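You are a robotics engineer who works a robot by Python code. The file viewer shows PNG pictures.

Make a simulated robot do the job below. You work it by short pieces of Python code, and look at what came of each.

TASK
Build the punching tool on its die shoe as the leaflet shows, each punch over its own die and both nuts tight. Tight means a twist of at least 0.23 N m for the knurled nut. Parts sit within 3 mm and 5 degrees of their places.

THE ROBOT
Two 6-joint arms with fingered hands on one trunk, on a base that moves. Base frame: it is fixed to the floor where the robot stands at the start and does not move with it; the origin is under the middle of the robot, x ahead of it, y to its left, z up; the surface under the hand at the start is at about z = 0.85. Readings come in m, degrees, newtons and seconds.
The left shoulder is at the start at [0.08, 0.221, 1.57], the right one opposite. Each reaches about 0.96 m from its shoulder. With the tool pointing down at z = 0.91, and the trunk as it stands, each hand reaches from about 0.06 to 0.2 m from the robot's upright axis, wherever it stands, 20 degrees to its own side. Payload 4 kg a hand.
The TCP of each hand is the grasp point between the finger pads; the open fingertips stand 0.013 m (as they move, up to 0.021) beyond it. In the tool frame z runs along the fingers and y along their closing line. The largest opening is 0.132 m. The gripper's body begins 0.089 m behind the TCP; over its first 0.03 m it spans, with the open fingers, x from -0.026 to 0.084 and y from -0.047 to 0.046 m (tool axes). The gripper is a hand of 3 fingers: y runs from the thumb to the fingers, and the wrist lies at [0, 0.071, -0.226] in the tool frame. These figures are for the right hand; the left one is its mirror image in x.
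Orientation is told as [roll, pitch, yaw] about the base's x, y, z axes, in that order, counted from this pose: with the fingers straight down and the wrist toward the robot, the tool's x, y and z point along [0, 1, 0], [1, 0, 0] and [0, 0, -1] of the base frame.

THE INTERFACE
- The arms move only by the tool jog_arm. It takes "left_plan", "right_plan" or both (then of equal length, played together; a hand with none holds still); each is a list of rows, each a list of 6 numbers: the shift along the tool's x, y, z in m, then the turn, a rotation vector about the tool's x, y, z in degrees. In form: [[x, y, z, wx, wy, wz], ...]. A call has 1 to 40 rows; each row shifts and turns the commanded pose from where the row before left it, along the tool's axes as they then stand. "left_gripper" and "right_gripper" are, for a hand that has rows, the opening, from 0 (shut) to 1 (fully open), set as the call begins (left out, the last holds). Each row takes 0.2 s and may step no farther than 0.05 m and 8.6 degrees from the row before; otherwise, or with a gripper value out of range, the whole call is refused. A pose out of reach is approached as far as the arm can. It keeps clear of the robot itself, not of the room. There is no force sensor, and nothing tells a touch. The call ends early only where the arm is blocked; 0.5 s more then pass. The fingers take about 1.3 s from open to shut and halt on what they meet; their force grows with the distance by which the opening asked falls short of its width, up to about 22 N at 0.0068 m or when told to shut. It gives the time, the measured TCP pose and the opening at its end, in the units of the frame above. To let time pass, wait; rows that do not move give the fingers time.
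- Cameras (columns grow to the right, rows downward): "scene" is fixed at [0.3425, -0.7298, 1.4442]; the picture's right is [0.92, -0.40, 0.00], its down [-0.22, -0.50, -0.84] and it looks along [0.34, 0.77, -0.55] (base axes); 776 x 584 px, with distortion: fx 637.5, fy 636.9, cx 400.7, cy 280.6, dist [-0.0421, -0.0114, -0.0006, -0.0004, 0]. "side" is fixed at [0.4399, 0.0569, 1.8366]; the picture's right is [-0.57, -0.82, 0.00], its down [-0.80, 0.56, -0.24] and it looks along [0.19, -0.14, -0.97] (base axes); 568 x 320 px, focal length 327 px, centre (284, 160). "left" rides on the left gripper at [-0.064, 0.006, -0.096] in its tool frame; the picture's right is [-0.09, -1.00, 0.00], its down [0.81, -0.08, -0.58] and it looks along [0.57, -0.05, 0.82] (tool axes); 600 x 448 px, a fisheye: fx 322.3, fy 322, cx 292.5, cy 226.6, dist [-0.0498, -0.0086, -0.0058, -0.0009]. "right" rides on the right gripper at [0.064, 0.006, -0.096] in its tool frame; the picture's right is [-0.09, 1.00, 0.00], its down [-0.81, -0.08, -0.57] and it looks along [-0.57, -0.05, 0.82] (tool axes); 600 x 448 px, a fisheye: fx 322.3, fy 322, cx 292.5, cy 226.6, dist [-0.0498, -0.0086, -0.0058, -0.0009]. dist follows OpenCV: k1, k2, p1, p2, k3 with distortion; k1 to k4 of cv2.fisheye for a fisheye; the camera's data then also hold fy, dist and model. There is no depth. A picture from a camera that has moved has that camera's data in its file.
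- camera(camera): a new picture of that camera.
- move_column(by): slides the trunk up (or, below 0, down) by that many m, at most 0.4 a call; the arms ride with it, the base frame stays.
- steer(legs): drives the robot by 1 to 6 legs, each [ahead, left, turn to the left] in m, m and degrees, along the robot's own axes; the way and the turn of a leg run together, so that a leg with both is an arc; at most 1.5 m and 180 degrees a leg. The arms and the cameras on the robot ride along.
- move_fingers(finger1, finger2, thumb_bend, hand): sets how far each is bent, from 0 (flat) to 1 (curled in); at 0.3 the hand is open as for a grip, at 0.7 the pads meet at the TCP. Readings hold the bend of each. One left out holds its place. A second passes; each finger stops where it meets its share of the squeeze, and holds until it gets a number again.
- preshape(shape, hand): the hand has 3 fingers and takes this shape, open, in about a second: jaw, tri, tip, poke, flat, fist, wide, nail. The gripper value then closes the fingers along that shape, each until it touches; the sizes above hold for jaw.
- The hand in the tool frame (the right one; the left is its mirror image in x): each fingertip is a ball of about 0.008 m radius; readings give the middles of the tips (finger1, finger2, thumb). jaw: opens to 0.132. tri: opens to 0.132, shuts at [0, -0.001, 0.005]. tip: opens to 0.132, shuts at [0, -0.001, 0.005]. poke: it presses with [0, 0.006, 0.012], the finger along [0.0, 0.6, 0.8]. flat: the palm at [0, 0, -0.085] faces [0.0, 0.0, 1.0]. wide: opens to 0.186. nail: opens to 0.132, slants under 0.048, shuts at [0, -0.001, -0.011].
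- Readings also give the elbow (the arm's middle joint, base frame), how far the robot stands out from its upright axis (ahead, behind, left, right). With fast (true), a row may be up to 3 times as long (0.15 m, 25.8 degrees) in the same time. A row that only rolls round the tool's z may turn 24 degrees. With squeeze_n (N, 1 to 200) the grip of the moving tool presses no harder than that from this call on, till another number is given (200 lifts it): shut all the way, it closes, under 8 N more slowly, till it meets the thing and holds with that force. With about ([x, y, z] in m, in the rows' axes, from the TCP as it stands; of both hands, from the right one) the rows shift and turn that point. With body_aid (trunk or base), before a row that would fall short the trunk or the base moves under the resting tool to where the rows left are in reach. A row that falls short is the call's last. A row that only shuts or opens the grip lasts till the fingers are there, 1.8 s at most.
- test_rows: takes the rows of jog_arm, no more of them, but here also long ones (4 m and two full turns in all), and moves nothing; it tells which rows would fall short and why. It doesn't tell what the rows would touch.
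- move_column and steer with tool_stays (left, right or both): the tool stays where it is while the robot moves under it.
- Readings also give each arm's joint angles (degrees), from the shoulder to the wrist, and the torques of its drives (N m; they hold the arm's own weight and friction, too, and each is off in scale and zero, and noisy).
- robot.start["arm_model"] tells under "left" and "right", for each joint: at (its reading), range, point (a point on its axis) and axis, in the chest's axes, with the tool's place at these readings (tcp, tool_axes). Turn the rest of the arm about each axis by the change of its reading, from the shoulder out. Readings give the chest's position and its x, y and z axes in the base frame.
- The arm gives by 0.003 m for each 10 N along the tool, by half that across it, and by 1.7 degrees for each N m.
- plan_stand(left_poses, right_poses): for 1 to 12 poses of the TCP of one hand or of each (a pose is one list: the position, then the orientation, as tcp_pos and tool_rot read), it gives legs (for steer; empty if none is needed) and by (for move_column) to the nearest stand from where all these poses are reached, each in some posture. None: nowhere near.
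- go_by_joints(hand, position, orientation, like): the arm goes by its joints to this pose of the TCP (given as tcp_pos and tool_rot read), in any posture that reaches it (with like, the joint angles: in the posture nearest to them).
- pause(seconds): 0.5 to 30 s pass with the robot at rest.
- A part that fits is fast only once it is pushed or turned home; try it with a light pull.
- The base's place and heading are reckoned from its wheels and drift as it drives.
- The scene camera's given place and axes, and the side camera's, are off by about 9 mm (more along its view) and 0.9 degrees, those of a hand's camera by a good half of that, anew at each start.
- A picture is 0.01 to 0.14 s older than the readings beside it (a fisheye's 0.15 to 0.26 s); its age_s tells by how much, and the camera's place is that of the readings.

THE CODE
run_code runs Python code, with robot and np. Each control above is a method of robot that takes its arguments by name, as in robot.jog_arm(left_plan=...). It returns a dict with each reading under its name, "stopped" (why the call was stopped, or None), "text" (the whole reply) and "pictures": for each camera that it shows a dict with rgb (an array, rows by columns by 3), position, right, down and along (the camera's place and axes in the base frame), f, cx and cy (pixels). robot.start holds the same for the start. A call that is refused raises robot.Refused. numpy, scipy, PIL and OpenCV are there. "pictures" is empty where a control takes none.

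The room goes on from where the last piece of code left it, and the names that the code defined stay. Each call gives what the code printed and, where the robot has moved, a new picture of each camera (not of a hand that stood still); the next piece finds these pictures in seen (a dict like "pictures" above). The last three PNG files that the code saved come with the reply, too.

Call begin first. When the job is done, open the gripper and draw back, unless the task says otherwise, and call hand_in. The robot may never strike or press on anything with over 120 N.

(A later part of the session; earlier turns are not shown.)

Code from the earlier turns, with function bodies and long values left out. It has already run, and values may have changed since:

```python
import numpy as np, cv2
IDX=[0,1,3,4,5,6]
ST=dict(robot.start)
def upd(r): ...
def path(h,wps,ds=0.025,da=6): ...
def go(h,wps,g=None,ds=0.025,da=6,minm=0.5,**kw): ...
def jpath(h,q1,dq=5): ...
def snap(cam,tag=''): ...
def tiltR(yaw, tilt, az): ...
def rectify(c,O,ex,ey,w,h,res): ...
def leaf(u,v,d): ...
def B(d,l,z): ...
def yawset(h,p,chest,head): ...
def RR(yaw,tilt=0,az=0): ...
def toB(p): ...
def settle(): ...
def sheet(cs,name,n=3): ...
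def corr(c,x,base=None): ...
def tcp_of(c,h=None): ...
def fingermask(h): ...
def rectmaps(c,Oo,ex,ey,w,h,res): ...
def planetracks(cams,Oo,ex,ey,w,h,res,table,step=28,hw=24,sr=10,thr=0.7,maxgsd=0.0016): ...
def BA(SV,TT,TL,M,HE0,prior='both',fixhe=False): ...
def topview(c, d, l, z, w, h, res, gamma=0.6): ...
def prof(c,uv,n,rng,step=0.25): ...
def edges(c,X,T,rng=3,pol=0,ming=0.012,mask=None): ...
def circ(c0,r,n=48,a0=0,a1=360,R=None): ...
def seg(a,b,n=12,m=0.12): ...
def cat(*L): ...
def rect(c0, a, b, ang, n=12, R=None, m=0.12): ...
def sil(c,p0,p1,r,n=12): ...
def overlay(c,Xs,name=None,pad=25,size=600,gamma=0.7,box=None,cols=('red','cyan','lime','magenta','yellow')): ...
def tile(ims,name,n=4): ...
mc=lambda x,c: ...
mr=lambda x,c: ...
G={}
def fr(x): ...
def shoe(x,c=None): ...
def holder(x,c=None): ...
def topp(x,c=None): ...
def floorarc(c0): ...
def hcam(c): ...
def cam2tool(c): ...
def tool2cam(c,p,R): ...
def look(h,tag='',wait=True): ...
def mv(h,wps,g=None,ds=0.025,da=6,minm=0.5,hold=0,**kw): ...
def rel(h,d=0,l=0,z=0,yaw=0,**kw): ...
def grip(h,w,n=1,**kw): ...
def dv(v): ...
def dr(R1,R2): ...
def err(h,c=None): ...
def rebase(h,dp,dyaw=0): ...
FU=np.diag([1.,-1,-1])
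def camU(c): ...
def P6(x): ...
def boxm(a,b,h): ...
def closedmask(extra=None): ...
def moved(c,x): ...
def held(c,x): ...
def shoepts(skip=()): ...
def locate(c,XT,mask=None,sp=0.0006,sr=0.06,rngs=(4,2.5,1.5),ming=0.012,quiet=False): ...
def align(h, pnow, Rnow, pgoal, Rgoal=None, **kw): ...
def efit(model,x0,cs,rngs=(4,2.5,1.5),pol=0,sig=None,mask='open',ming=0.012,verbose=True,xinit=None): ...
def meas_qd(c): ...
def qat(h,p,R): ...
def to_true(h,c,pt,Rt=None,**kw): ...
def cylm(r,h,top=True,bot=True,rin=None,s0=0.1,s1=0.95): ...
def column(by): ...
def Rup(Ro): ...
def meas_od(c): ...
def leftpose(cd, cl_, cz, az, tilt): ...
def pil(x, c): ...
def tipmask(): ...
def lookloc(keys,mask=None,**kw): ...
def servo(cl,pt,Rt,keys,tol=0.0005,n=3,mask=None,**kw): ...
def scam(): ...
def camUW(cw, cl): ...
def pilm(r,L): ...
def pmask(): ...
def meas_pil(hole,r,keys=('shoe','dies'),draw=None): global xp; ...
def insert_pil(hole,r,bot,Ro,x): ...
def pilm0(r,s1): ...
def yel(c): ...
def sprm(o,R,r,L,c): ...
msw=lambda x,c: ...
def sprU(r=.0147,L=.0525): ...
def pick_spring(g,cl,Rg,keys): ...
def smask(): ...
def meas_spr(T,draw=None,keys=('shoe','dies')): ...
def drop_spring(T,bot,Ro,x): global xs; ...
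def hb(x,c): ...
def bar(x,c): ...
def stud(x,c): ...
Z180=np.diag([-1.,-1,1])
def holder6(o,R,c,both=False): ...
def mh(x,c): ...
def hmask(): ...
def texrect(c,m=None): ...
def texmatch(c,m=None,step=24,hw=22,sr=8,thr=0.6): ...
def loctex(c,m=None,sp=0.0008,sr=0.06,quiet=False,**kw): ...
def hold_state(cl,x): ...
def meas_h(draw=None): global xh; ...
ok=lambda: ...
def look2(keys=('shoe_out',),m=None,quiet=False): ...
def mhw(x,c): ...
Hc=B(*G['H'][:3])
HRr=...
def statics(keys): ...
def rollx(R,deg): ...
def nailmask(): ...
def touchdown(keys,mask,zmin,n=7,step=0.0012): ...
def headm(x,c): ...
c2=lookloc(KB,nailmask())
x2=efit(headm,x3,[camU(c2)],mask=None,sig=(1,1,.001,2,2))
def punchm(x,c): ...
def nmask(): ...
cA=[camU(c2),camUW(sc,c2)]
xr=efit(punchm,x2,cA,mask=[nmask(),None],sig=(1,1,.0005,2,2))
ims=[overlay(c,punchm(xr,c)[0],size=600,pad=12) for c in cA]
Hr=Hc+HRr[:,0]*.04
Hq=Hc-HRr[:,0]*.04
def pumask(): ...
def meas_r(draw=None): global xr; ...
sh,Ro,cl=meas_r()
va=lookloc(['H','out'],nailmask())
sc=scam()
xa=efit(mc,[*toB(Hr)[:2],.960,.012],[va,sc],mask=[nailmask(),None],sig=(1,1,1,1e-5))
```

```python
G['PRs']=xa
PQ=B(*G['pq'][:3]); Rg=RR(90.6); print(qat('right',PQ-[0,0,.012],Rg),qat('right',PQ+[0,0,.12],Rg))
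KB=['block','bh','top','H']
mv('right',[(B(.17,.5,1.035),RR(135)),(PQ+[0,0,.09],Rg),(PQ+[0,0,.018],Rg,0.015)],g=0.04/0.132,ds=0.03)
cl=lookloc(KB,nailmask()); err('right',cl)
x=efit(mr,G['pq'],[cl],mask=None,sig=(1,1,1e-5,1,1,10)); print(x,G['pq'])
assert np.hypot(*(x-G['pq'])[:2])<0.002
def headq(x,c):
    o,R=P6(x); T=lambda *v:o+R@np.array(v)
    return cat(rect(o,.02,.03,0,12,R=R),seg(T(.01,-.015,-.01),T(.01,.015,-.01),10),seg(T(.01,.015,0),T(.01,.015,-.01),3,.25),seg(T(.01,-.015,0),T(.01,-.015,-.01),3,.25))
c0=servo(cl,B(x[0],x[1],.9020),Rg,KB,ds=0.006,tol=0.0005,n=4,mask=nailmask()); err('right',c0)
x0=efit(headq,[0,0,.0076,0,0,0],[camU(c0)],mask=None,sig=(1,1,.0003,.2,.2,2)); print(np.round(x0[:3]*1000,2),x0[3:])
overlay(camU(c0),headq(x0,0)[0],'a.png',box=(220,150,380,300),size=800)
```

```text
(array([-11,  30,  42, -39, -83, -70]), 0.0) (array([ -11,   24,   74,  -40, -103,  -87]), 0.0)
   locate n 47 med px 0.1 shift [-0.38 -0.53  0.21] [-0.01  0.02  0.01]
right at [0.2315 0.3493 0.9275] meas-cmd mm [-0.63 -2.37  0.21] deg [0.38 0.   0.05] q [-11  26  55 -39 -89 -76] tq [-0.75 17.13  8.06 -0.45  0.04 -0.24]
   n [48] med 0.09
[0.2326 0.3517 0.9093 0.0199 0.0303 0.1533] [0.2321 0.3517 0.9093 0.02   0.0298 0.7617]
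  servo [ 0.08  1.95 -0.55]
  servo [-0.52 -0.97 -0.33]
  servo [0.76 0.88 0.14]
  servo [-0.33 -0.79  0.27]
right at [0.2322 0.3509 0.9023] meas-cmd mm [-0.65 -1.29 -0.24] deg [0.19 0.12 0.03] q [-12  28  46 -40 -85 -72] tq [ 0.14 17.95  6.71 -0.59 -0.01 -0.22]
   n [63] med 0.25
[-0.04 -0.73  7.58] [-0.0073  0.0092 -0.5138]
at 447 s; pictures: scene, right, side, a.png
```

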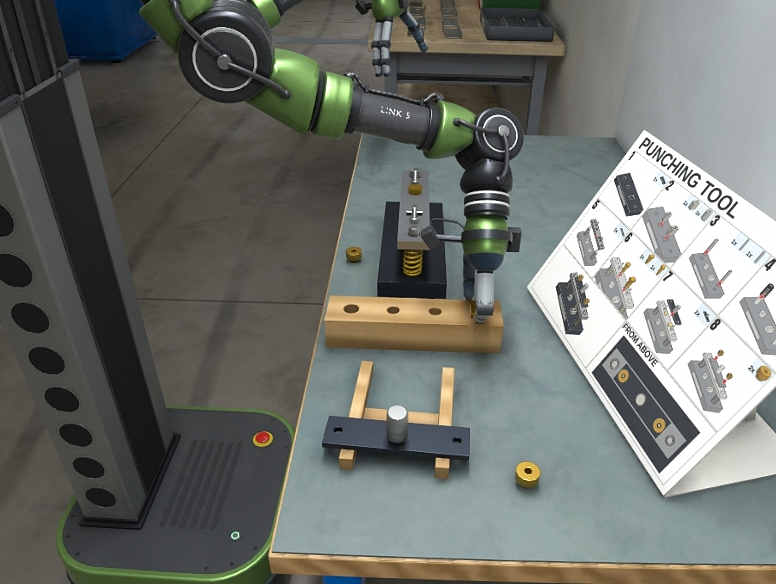

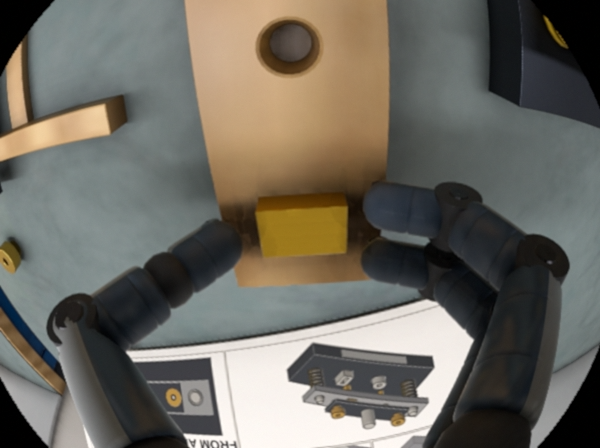

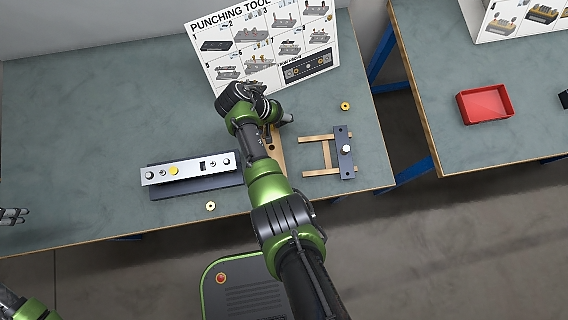

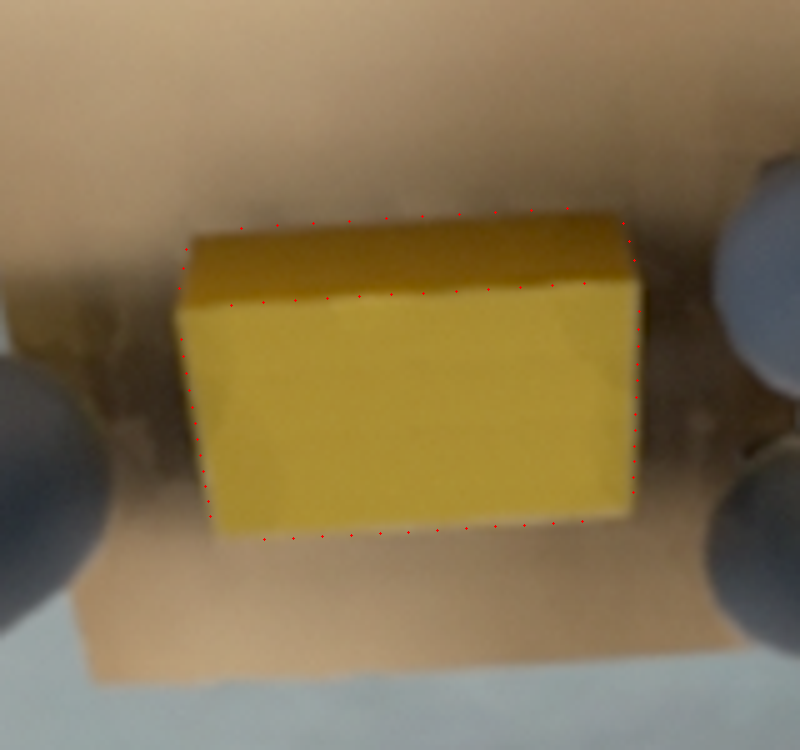

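```python
c0=touchdown(KB,nailmask(),0.8975,step=0.0014); err('right',c0)
x0=efit(headq,[0,-.0007,.011,0,0,-.5],[camU(c0)],mask=None,sig=(1,1,.0003,.2,.2,2)); print(np.round(x0[:3]*1000,2),x0[3:])
def qmask():
    m=np.ones((448,600),np.uint8); cv2.circle(m,(235,242),27,0,-1); cv2.circle(m,(367,207),27,0,-1); cv2.circle(m,(365,262),26,0,-1); return m
grip('right',0,squeeze_n=6,n=2); c1=lookloc(KB,nailmask()); err('right',c1)
x1=efit(headq,x0,[camU(c1)],mask=qmask(),sig=(1,1,.001,2,2,3)); print(np.round(x1[:3]*1000,2),x1[3:])
rel('right',z=0.014,ds=0.004); c2=lookloc(KB,nailmask()); err('right',c2); print(ST['right_grip_width'],ST['right_fingertips'])
x2=efit(headq,x1,[camU(c2)],mask=qmask(),sig=(1,1,.001,2,2,3)); print(np.round(x2[:3]*1000,2),x2[3:])
upd(robot.pause(seconds=3)); c3=lookloc(KB,nailmask())
x3=efit(headq,x2,[camU(c3)],mask=qmask(),sig=(1,1,.001,2,2,3)); print(np.round(x3[:3]*1000,2),x3[3:])
tile([overlay(camU(c),headq(x,camU(c))[0],box=(225,150,385,300),size=600) for c,x in ((c1,x1),(c2,x2),(c3,x3))],'a.png',3)
```

```text
z 0.9015 lag 0.58 [ 0.04 16.94  6.71 -0.63 -0.07 -0.2 ] [-0.0105 -0.0111 -0.0125]
z 0.8999 lag 0.32 [-0.26 17.04  7.35 -0.53 -0.12 -0.15] [-0.0105 -0.0111 -0.0125]
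z 0.8989 lag 0.77 [ 0.25 17.29  6.55 -0.54 -0.15 -0.18] [-0.0105 -0.0111 -0.0125]
z 0.8983 lag 1.56 [ 1.02 16.77  6.56 -0.45  0.35 -0.05] [-0.0105 -0.0111 -0.0121]
z 0.8982 lag 2.86 [-0.73 15.02  5.56 -0.08  0.   -0.13] [-0.0105 -0.0111 -0.0117]
z 0.8983 lag 4.38 [-1.39 13.92  4.73  0.38  0.44 -0.12] [-0.0105 -0.0111 -0.0117]
right at [0.2327 0.3503 0.8983] meas-cmd mm [-0.21 -1.89  4.23] deg [-0.27 -0.09  0.04] q [-12  29  44 -40 -84 -71] tq [-1.39 13.92  4.73  0.38  0.44 -0.12]
   n [64] med 0.31
[-0.02 -1.26 11.07] [-0.0116  0.0079 -0.7431]
grip 0.0282 [0.67, 0.67, 0.48] [[0.0118, 0.0219, -0.0109], [-0.0116, 0.0206, -0.0113], [0.0003, -0.0218, -0.0131]]
   locate n 37 med px 0.14 shift [-0.74  0.18 -0.03] [0.01 0.01 0.  ]
right at [0.2331 0.3501 0.8971] meas-cmd mm [ 0.2  -2.1   3.03] deg [-0.08 -0.04  0.08] q [-12  29  44 -40 -84 -71] tq [-0.5  14.17  4.96  0.21  0.06 -0.12]
   n [44] med 0.26
[-0.39 -0.74 11.25] [-0.3694  0.1971 -0.8389]
   locate n 34 med px 0.12 shift [ 0.14  0.58 -0.32] [ 0.01 -0.    0.  ]
right at [0.232  0.3502 0.9077] meas-cmd mm [-0.86 -1.97 -0.37] deg [0.18 0.15 0.16] q [-11  28  48 -40 -86 -73] tq [ 0.05 18.36  6.64 -0.62  0.05 -0.14]
0.0271 [[0.0118, 0.0219, -0.0109], [-0.0116, 0.0206, -0.0113], [0.0003, -0.0218, -0.0131]]
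   n [44] med 0.27
[ 0.15 -0.36 11.23] [-1.1646 -0.2349 -0.7617]
   locate n 34 med px 0.13 shift [ 0.12  0.58 -0.28] [ 0.01 -0.   -0.  ]
   n [44] med 0.29
[ 0.09 -0.33 11.15] [-1.6996 -0.3785 -0.3947]
at 462 s; pictures: scene, right, side, a.png
```

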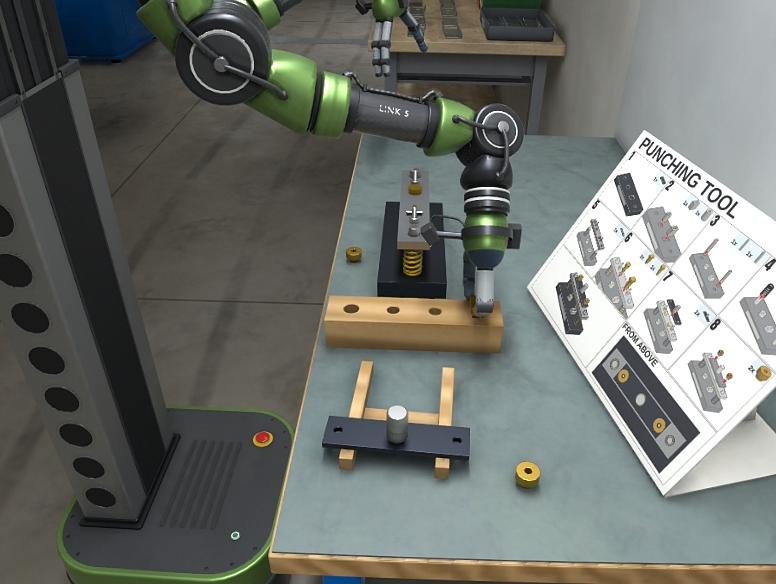

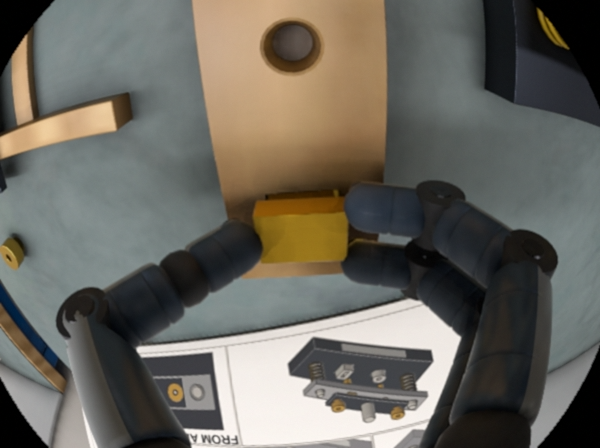

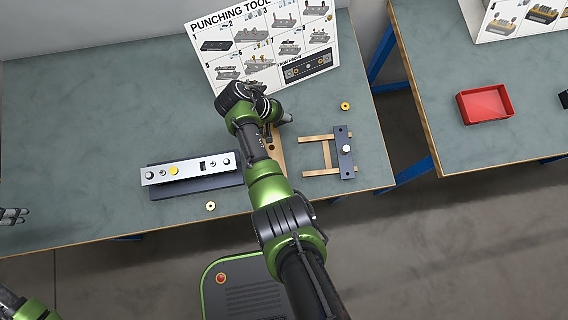

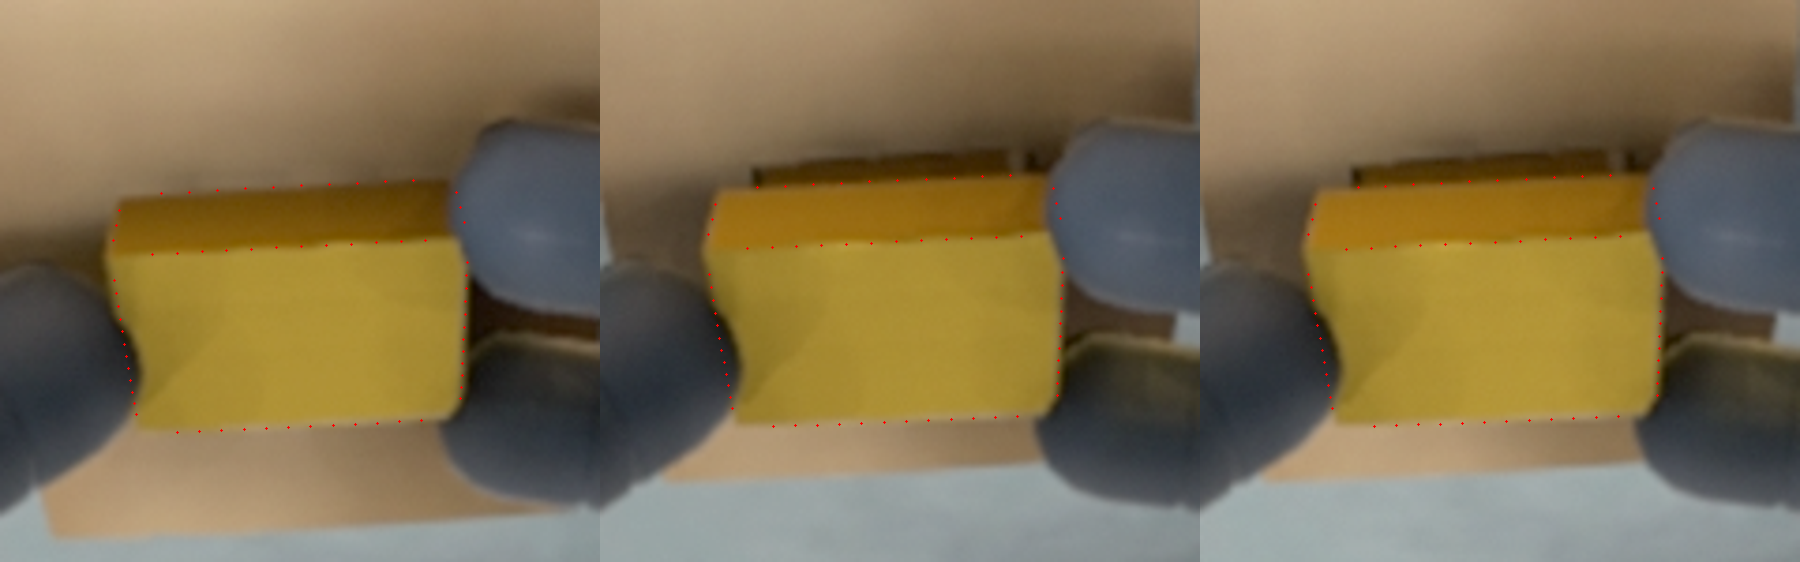

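```python
rel('right',z=0.058,ds=0.007); c2=look('right'); c2=locate(c2,statics(KB),nailmask(),sp=0.0008); err('right',c2); print(ST['right_grip_width'])
x2=efit(headq,x3,[camU(c2)],mask=qmask(),sig=(1,1,.001,2,2,3)); print(np.round(x2[:3]*1000,2),x2[3:])
sc=scam(); o,Ro=held(c2,x2)
def pq_w(x,a=.012,b=.024,a2=.008,b2=.02):
    o,R=P6(x); T=lambda *v:o+R@np.array(v); return [rect(T(0,0,-.035),a,b,0,6,R=R)[0],rect(T(0,0,-.05),a2,b2,0,6,R=R)[0]]
tile([overlay(camU(c2),[headq(x2,0)[0]]+pq_w(x2),box=(225,130,385,290),size=800),overlay(camUW(sc,c2),[headq(x2,0)[0]]+pq_w(x2),size=800,pad=15)],'a.png')
```

```text
locate n 98 med px 0.17 shift [-0.65  0.35  0.2 ] [ 0.03  0.01 -0.04]
right at [0.2313 0.3514 0.9657] meas-cmd mm [-1.54 -0.84 -0.37] deg [0.13 0.13 0.14] q [-12  24  64 -40 -95 -80] tq [-1.02 17.72  7.   -0.7   0.11 -0.13]
0.0271
   n [37] med 0.28
[ 0.03 -0.27 11.05] [-2.4389 -0.5669 -0.2828]
at 464 s; pictures: scene, right, side, a.png
```

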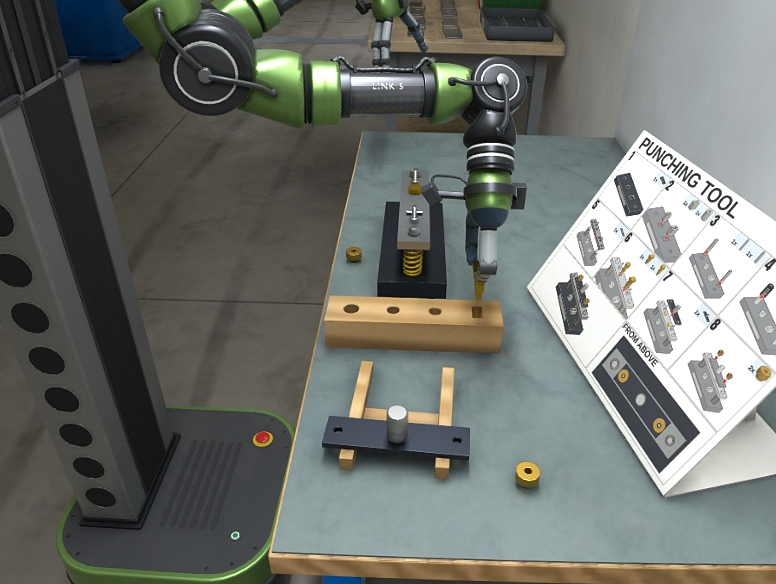

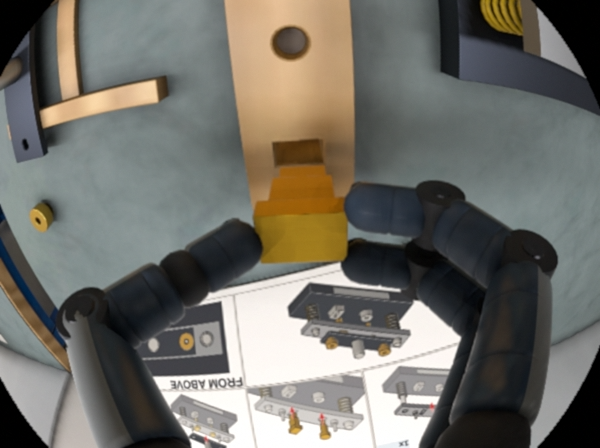

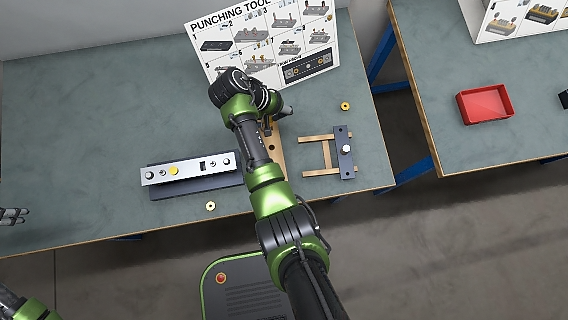

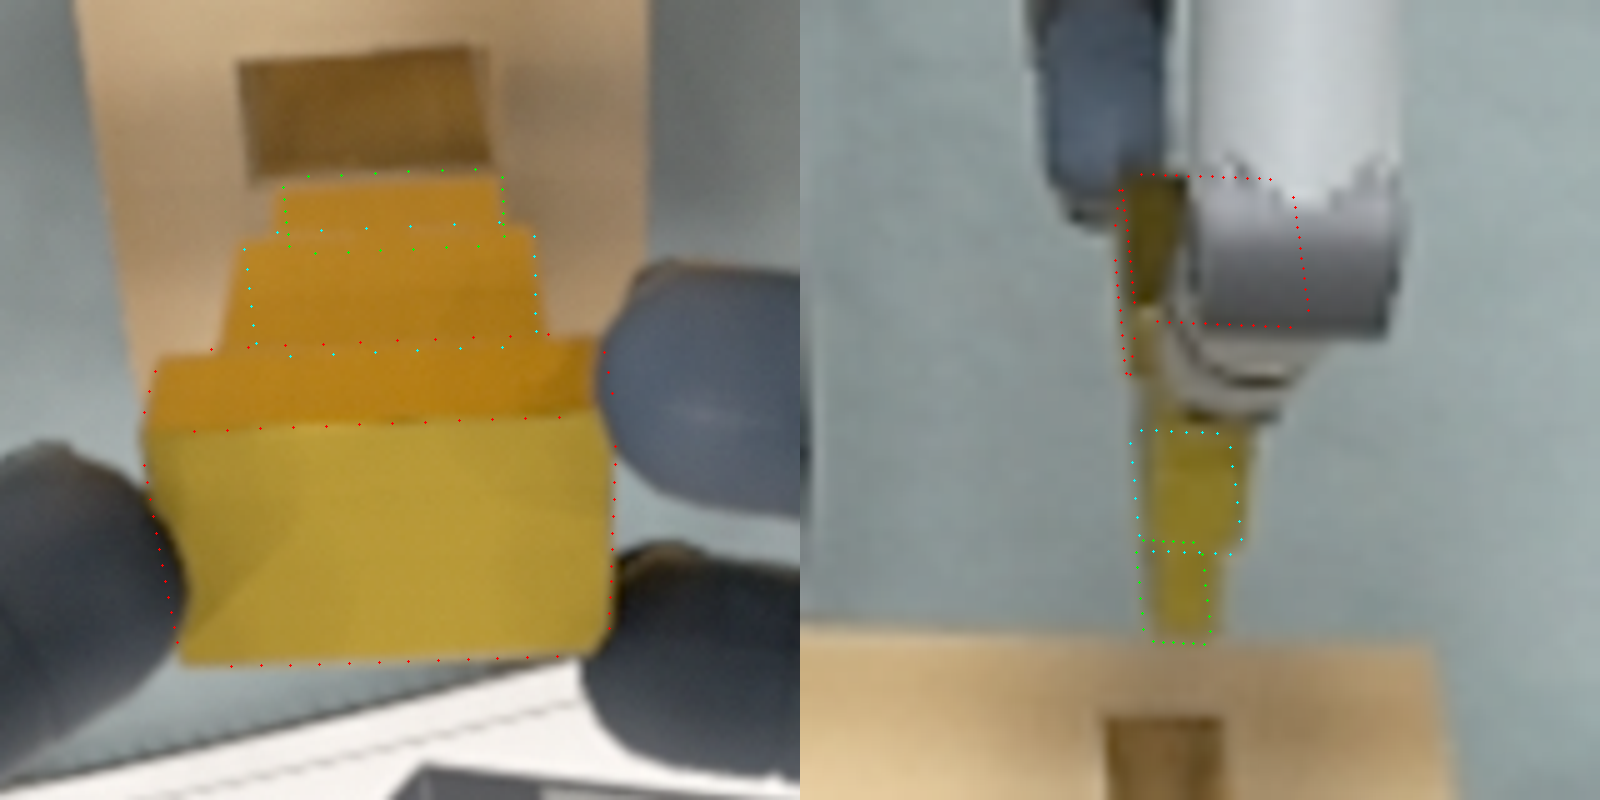

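```python
def boxsil(o,R,a,b,z0,z1,c,n):
    T=lambda *v:o+R@np.array(v); cs=[(sx*a/2,sy*b/2) for sx in(1,-1) for sy in (1,-1)]
    v=R.T@(o-np.array(c['position'])); w=np.array([-v[1],v[0]]); k=[np.dot(w,q) for q in cs]
    return cat(*[seg(T(*cs[i],z0),T(*cs[i],z1),n,0.02) for i in (int(np.argmin(k)),int(np.argmax(k)))])
def punchq(x,c):
    o,R=P6(x); T=lambda *v:o+R@np.array(v)
    if c['cam']=='right':
        return cat(rect(o,.02,.03,0,12,R=R),seg(T(.01,-.015,-.0097),T(.01,.015,-.0097),10),
          *[seg(T(.006,s*.012,-.02),T(.006,s*.012,-.034),7) for s in(1,-1)],*[seg(T(.004,s*.01,-.041),T(.004,s*.01,-.049),4) for s in(1,-1)],seg(T(.004,-.01,-.0495),T(.004,.01,-.0495),6))
    return cat(boxsil(o,R,.012,.024,-.018,-.033,c,8),boxsil(o,R,.008,.02,-.04,-.048,c,5))
cA=[camU(c2),camUW(sc,c2)]
xq=efit(punchq,[*x2[:3],-1.5,0,-0.5],cA,rngs=(3,2,1.5),mask=[qmask(),None],sig=(1,1,.0005,2,2,2)); print(np.round(xq[:3]*1000,2),xq[3:])
tile([overlay(c,punchq(xq,c)[0],size=600,pad=12) for c in cA],'a.png'); ry0=xq[4]
RQ=HRr@Z180   # object x along the tool's x at yaw 180
mv('right',[(B(.23,.36,1.035),RR(108),0.015),(B(.185,.5,1.04),RR(160),0.02),(Hq+[0,0,.085],RR(180.7),0.02),(Hq+[0,0,.056],RR(180.7),0.01)],da=5)
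def qumask(): 
    m=nailmask(); cv2.fillPoly(m,[np.array([(265,158),(340,158),(360,275),(245,275)])],0); return m
def meas_q(draw=None):
    global xq
    cl=lookloc(['H','out'],qumask(),quiet=True); cs_=[camU(cl),camUW(scam(),cl)]
    xq=efit(punchq,[*xq[:4],ry0,xq[5]],cs_,rngs=(3,2,1.5),mask=[qmask(),None],sig=(.001,.001,.0004,1,.3,1),verbose=False)
    o,Ro=held(cl,xq); sh=o-Ro[:,2]*.035
    print('inhand',np.round(xq[:3]*1000,2),np.round(xq[3:],2),'shoulder-hole',dv(sh-Hq),'rot',dr(Ro,RQ),'tq',np.array(ST['right_joint torques'])[IDX],ST['right_grip_width'])
    if draw: tile([overlay(cc,[punchq(xq,cc)[0],(rect(Hq,.0151,.027,0,8,R=HRr)[0]-cam2tool(cl)[0])@cam2tool(cl)[1]@FU],size=800,pad=15,gamma=0.6) for cc in cs_],draw)
    return sh,Ro,cl
sh,Ro,cl=meas_q(); align('right',sh,Ro,Hq+[0,0,.02],RQ,ds=0.004); sh,Ro,cl=meas_q('b.png')
```

```text
n [61, 26] med 0.23
[-0.   -0.28 10.98] [-1.9102 -0.6587 -0.6532]
inhand [ 0.33 -0.07 10.68] [-1.64 -0.72 -0.31] shoulder-hole [-1.51 -1.98 31.56] rot [-0.55  1.98 -0.33] tq [ 0.29 11.79  8.15 -0.42  0.75 -0.13] 0.0267
inhand [ 0.59 -0.21 10.89] [-1.68 -0.84  0.01] shoulder-hole [ 0.09 -1.31 20.2 ] rot [-0.38  0.    0.43] tq [-0.59 11.85  8.91 -0.43  0.5  -0.23] 0.0267
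at 472 s; pictures: scene, right, side, a.png, b.png
```

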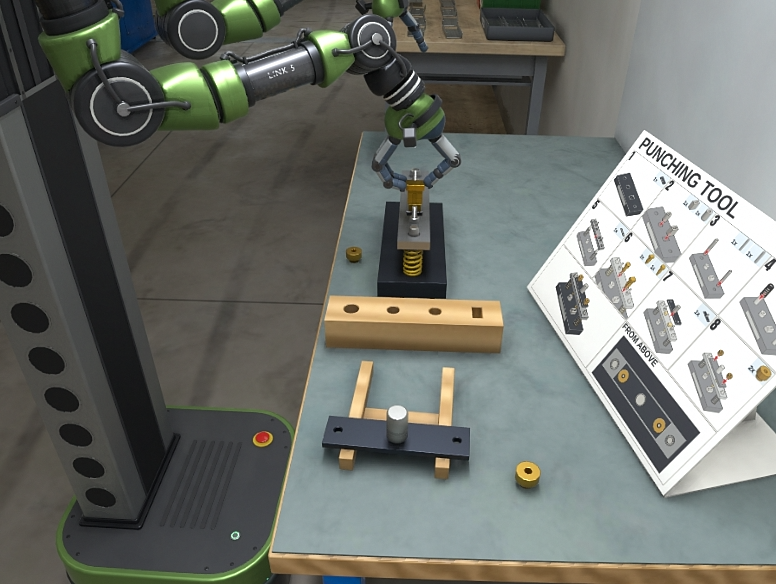

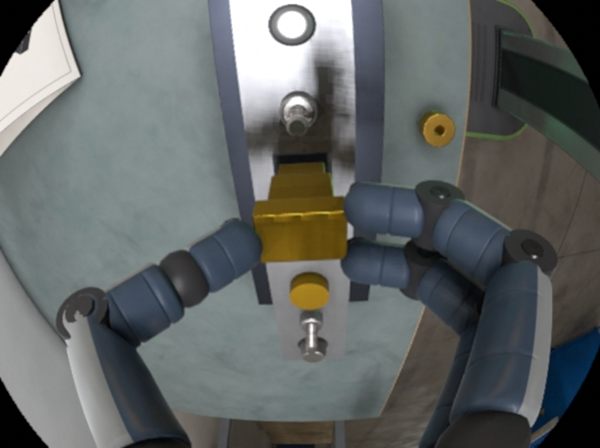

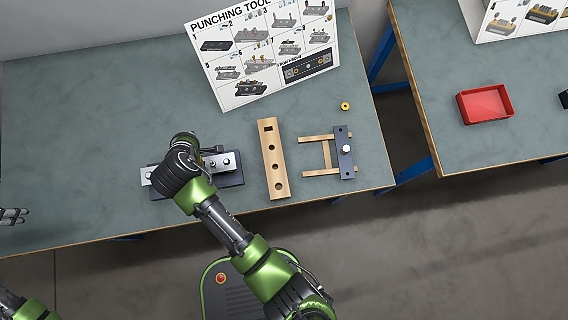

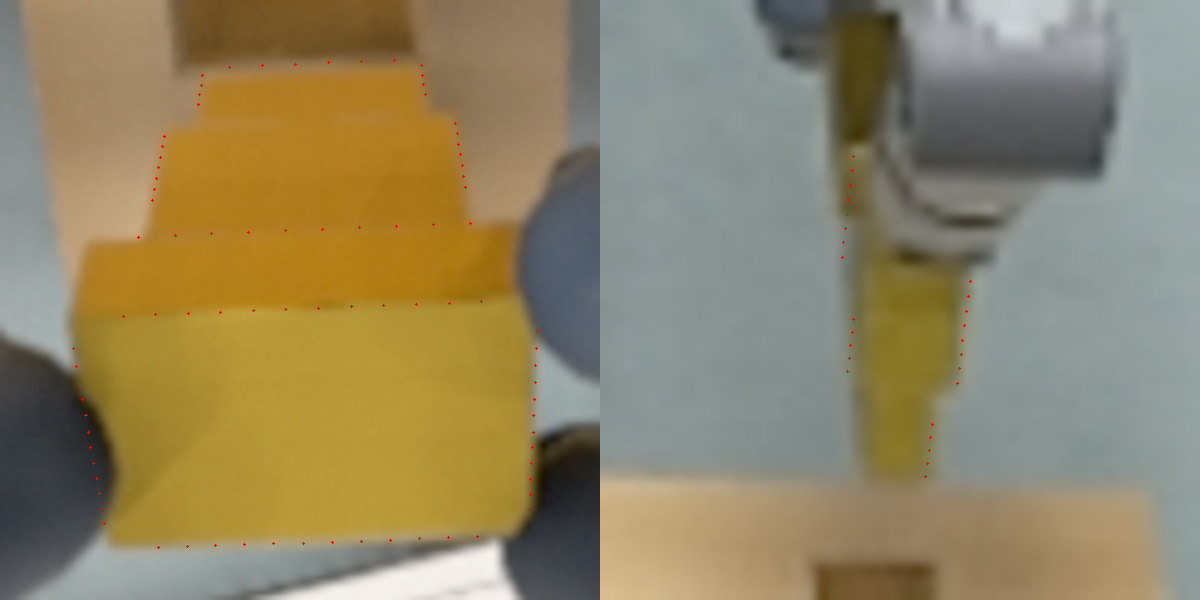

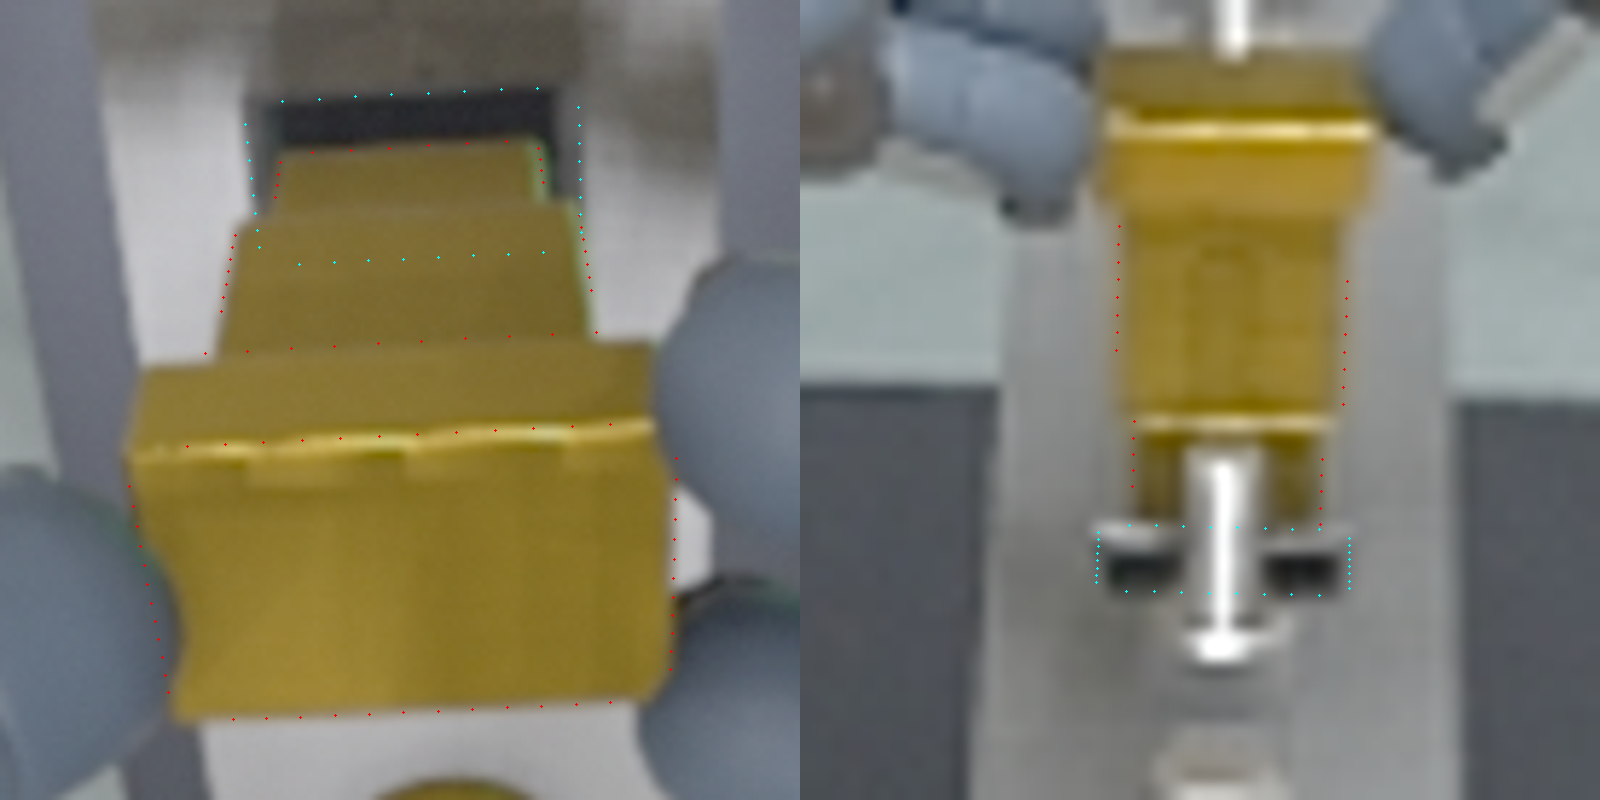

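```python
_pq=punchq
def punchq(x,c):
    X,T=_pq(x,c)
    if c['cam']=='right':
        keep=np.ones(len(X),bool); keep[36:48]=False; X,T=X[keep],T[keep]
    return X,T
xq[5]=-0.6; xq[0]=0
sh,Ro,cl=meas_q(); align('right',sh,Ro,Hq+[0,0,.009],RQ,ds=0.003); sh,Ro,cl=meas_q()
for k in range(4):
    if k and np.linalg.norm((sh-Hq)[:2])<0.0006: break
    align('right',sh,Ro,np.r_[(Hq*.8+sh*.2)[:2],Hq[2]+.004-.0005*k],None,ds=0.003,hold=1); sh,Ro,cl=meas_q('a.png')
if np.linalg.norm((sh-Hq)[:2])<0.001:
    rel('right',z=Hq[2]-0.004-sh[2],ds=0.0015); sh,Ro,cl=meas_q('b.png')
```

```text
inhand [ 0.15 -0.19 10.64] [-1.55 -0.44 -0.08] shoulder-hole [ 0.1  -0.69 20.08] rot [ 0.03 -0.12  0.34] tq [-0.47 12.18  8.27 -0.48  0.67 -0.11] 0.0269
inhand [ 0.22 -0.21 10.69] [-1.55 -0.83  0.34] shoulder-hole [-0.39  0.7   9.01] rot [-0.34 -0.04  0.23] tq [-0.46 12.06  8.78 -0.44  0.56 -0.18] 0.0269
inhand [ 0.15 -0.24 10.59] [-1.27 -0.43  0.13] shoulder-hole [-0.15  1.45  4.93] rot [-0.06 -0.3   0.03] tq [ 0.53 11.48  8.52 -0.41  0.62 -0.15] 0.0269
inhand [ 0.24 -0.24 10.71] [-1.62 -0.69  0.3 ] shoulder-hole [-0.27  0.04  2.87] rot [-0.33  0.07  0.18] tq [-0.43 12.22  8.01 -0.49  0.61 -0.07] 0.0269
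inhand [ 0.28 -0.07 10.84] [-2.15 -0.79  0.29] shoulder-hole [-0.19 -0.34 -3.26] rot [-0.35  0.56  0.13] tq [-0.52 11.77  8.61 -0.58  0.6  -0.25] 0.0269
at 478 s; pictures: scene, right, side, a.png, b.png
```

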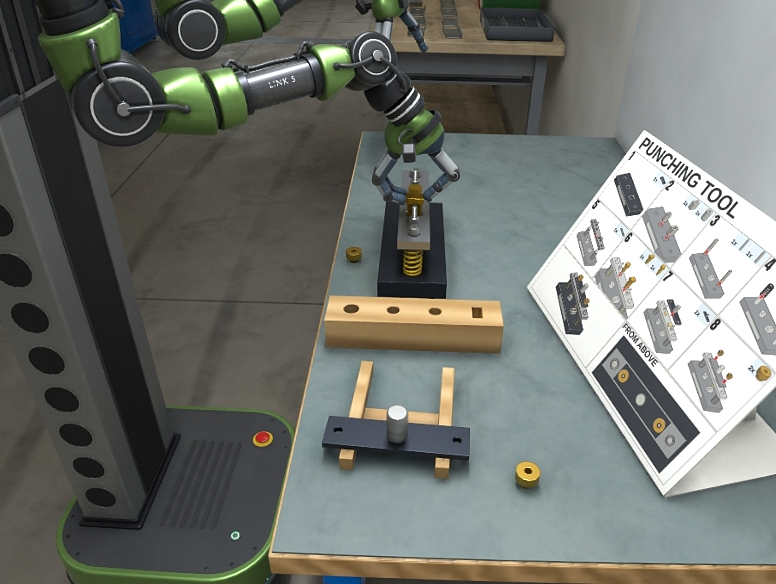

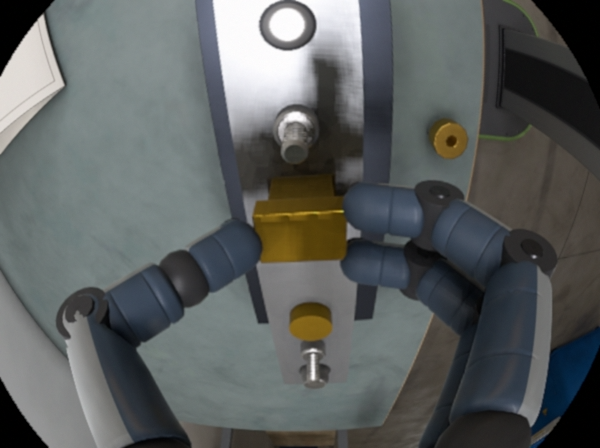

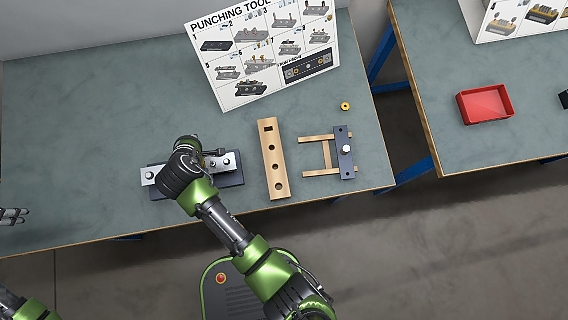

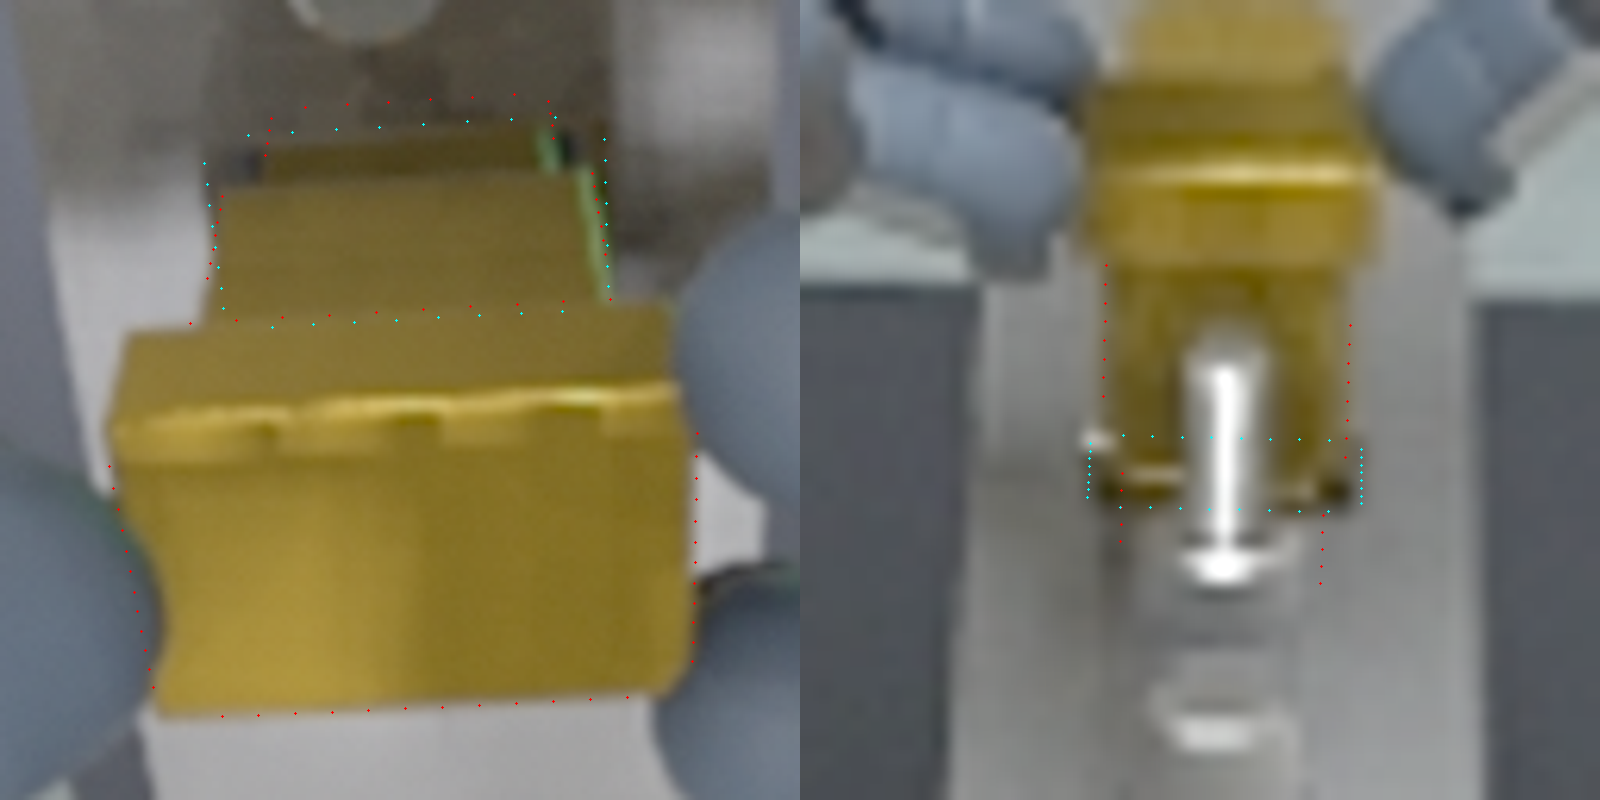

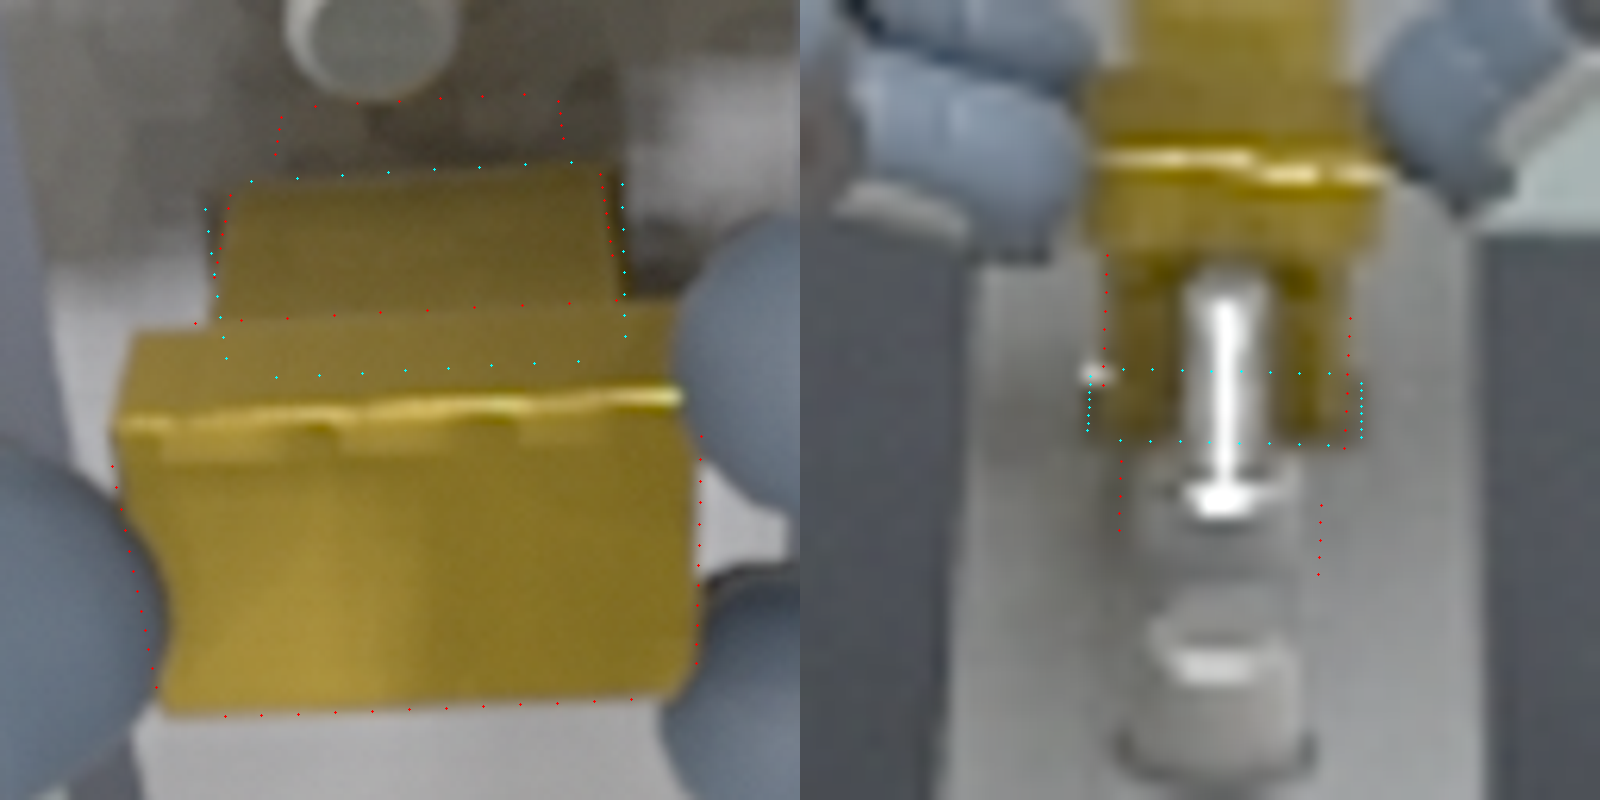

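```python
rel('right',z=-0.009,ds=0.002); sh,Ro,cl=meas_q()
assert sh[2]<Hq[2]-0.010 and xq[2]<0.012
rel('right',z=Hq[2]-0.0228-sh[2],ds=0.0015); sh,Ro,cl=meas_q(); err('right',cl)
assert sh[2]<Hq[2]-0.02
grip('right',0.044,n=3); rel('right',z=0.07,ds=0.01); va=lookloc(['H','out'],nailmask()); sc=scam()
mv('right',[(B(.09,.57,1.02),RR(108,10,0))]); vb=lookloc(['H','out'],nailmask())
xa=efit(mr,[*toB(Hq)[:2],.960,.03,.02,.7],[va,vb],mask=nailmask(),sig=(1,1,1,1e-5,1e-5,10)); print(xa,toB(Hq))
xb=efit(mc,G['PRs'],[va,vb],mask=nailmask(),sig=(1,1,1,1e-5)); print(xb,toB(Hr))
tile([overlay(v,[mr(xa,0)[0],mc(xb,0)[0]],size=900,pad=50) for v in (va,vb)],'a.png')
```

```text
inhand [ 0.32 -0.06 10.74] [-3.03 -0.69  0.76] shoulder-hole [ -0.27  -0.01 -13.58] rot [-0.36  1.42  0.59] tq [ 0.15 13.07  8.33 -0.53  0.56 -0.17] 0.0269
inhand [ 0.5  -0.33 10.68] [-1.81 -0.68  0.43] shoulder-hole [  0.33  -0.03 -21.91] rot [-0.28  0.26  0.25] tq [-0.07 12.58  8.45 -0.59  0.7  -0.18] 0.0265
right at [0.1373 0.5529 0.9525] meas-cmd mm [-0.04  0.05  0.54] deg [-0.18  0.11 -0.12] q [ -34    6   87  -25  -58 -140] tq [-0.07 12.58  8.45 -0.59  0.7  -0.18]
grip 0.0435 [0.6, 0.6, 0.48] [[0.0124, 0.0292, -0.0098], [-0.0123, 0.0293, -0.0097], [0.0002, -0.0307, -0.0119]]
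   locate n 136 med px 0.33 shift [-0.45  0.4  -0.68] [ 0.02  0.01 -0.02]
   locate n 164 med px 0.28 shift [-0.36  0.7   0.13] [0.01 0.02 0.02]
   n [48, 34] med 0.33
[0.1366 0.5513 0.9595 0.03   0.02   1.489 ] [0.1363 0.5521 0.95  ]
   n [48, 0] med 0.13
[0.1354 0.6326 0.9581 0.012 ] [0.1353 0.6321 0.9499]
at 489 s; pictures: scene, right, side, a.png
```

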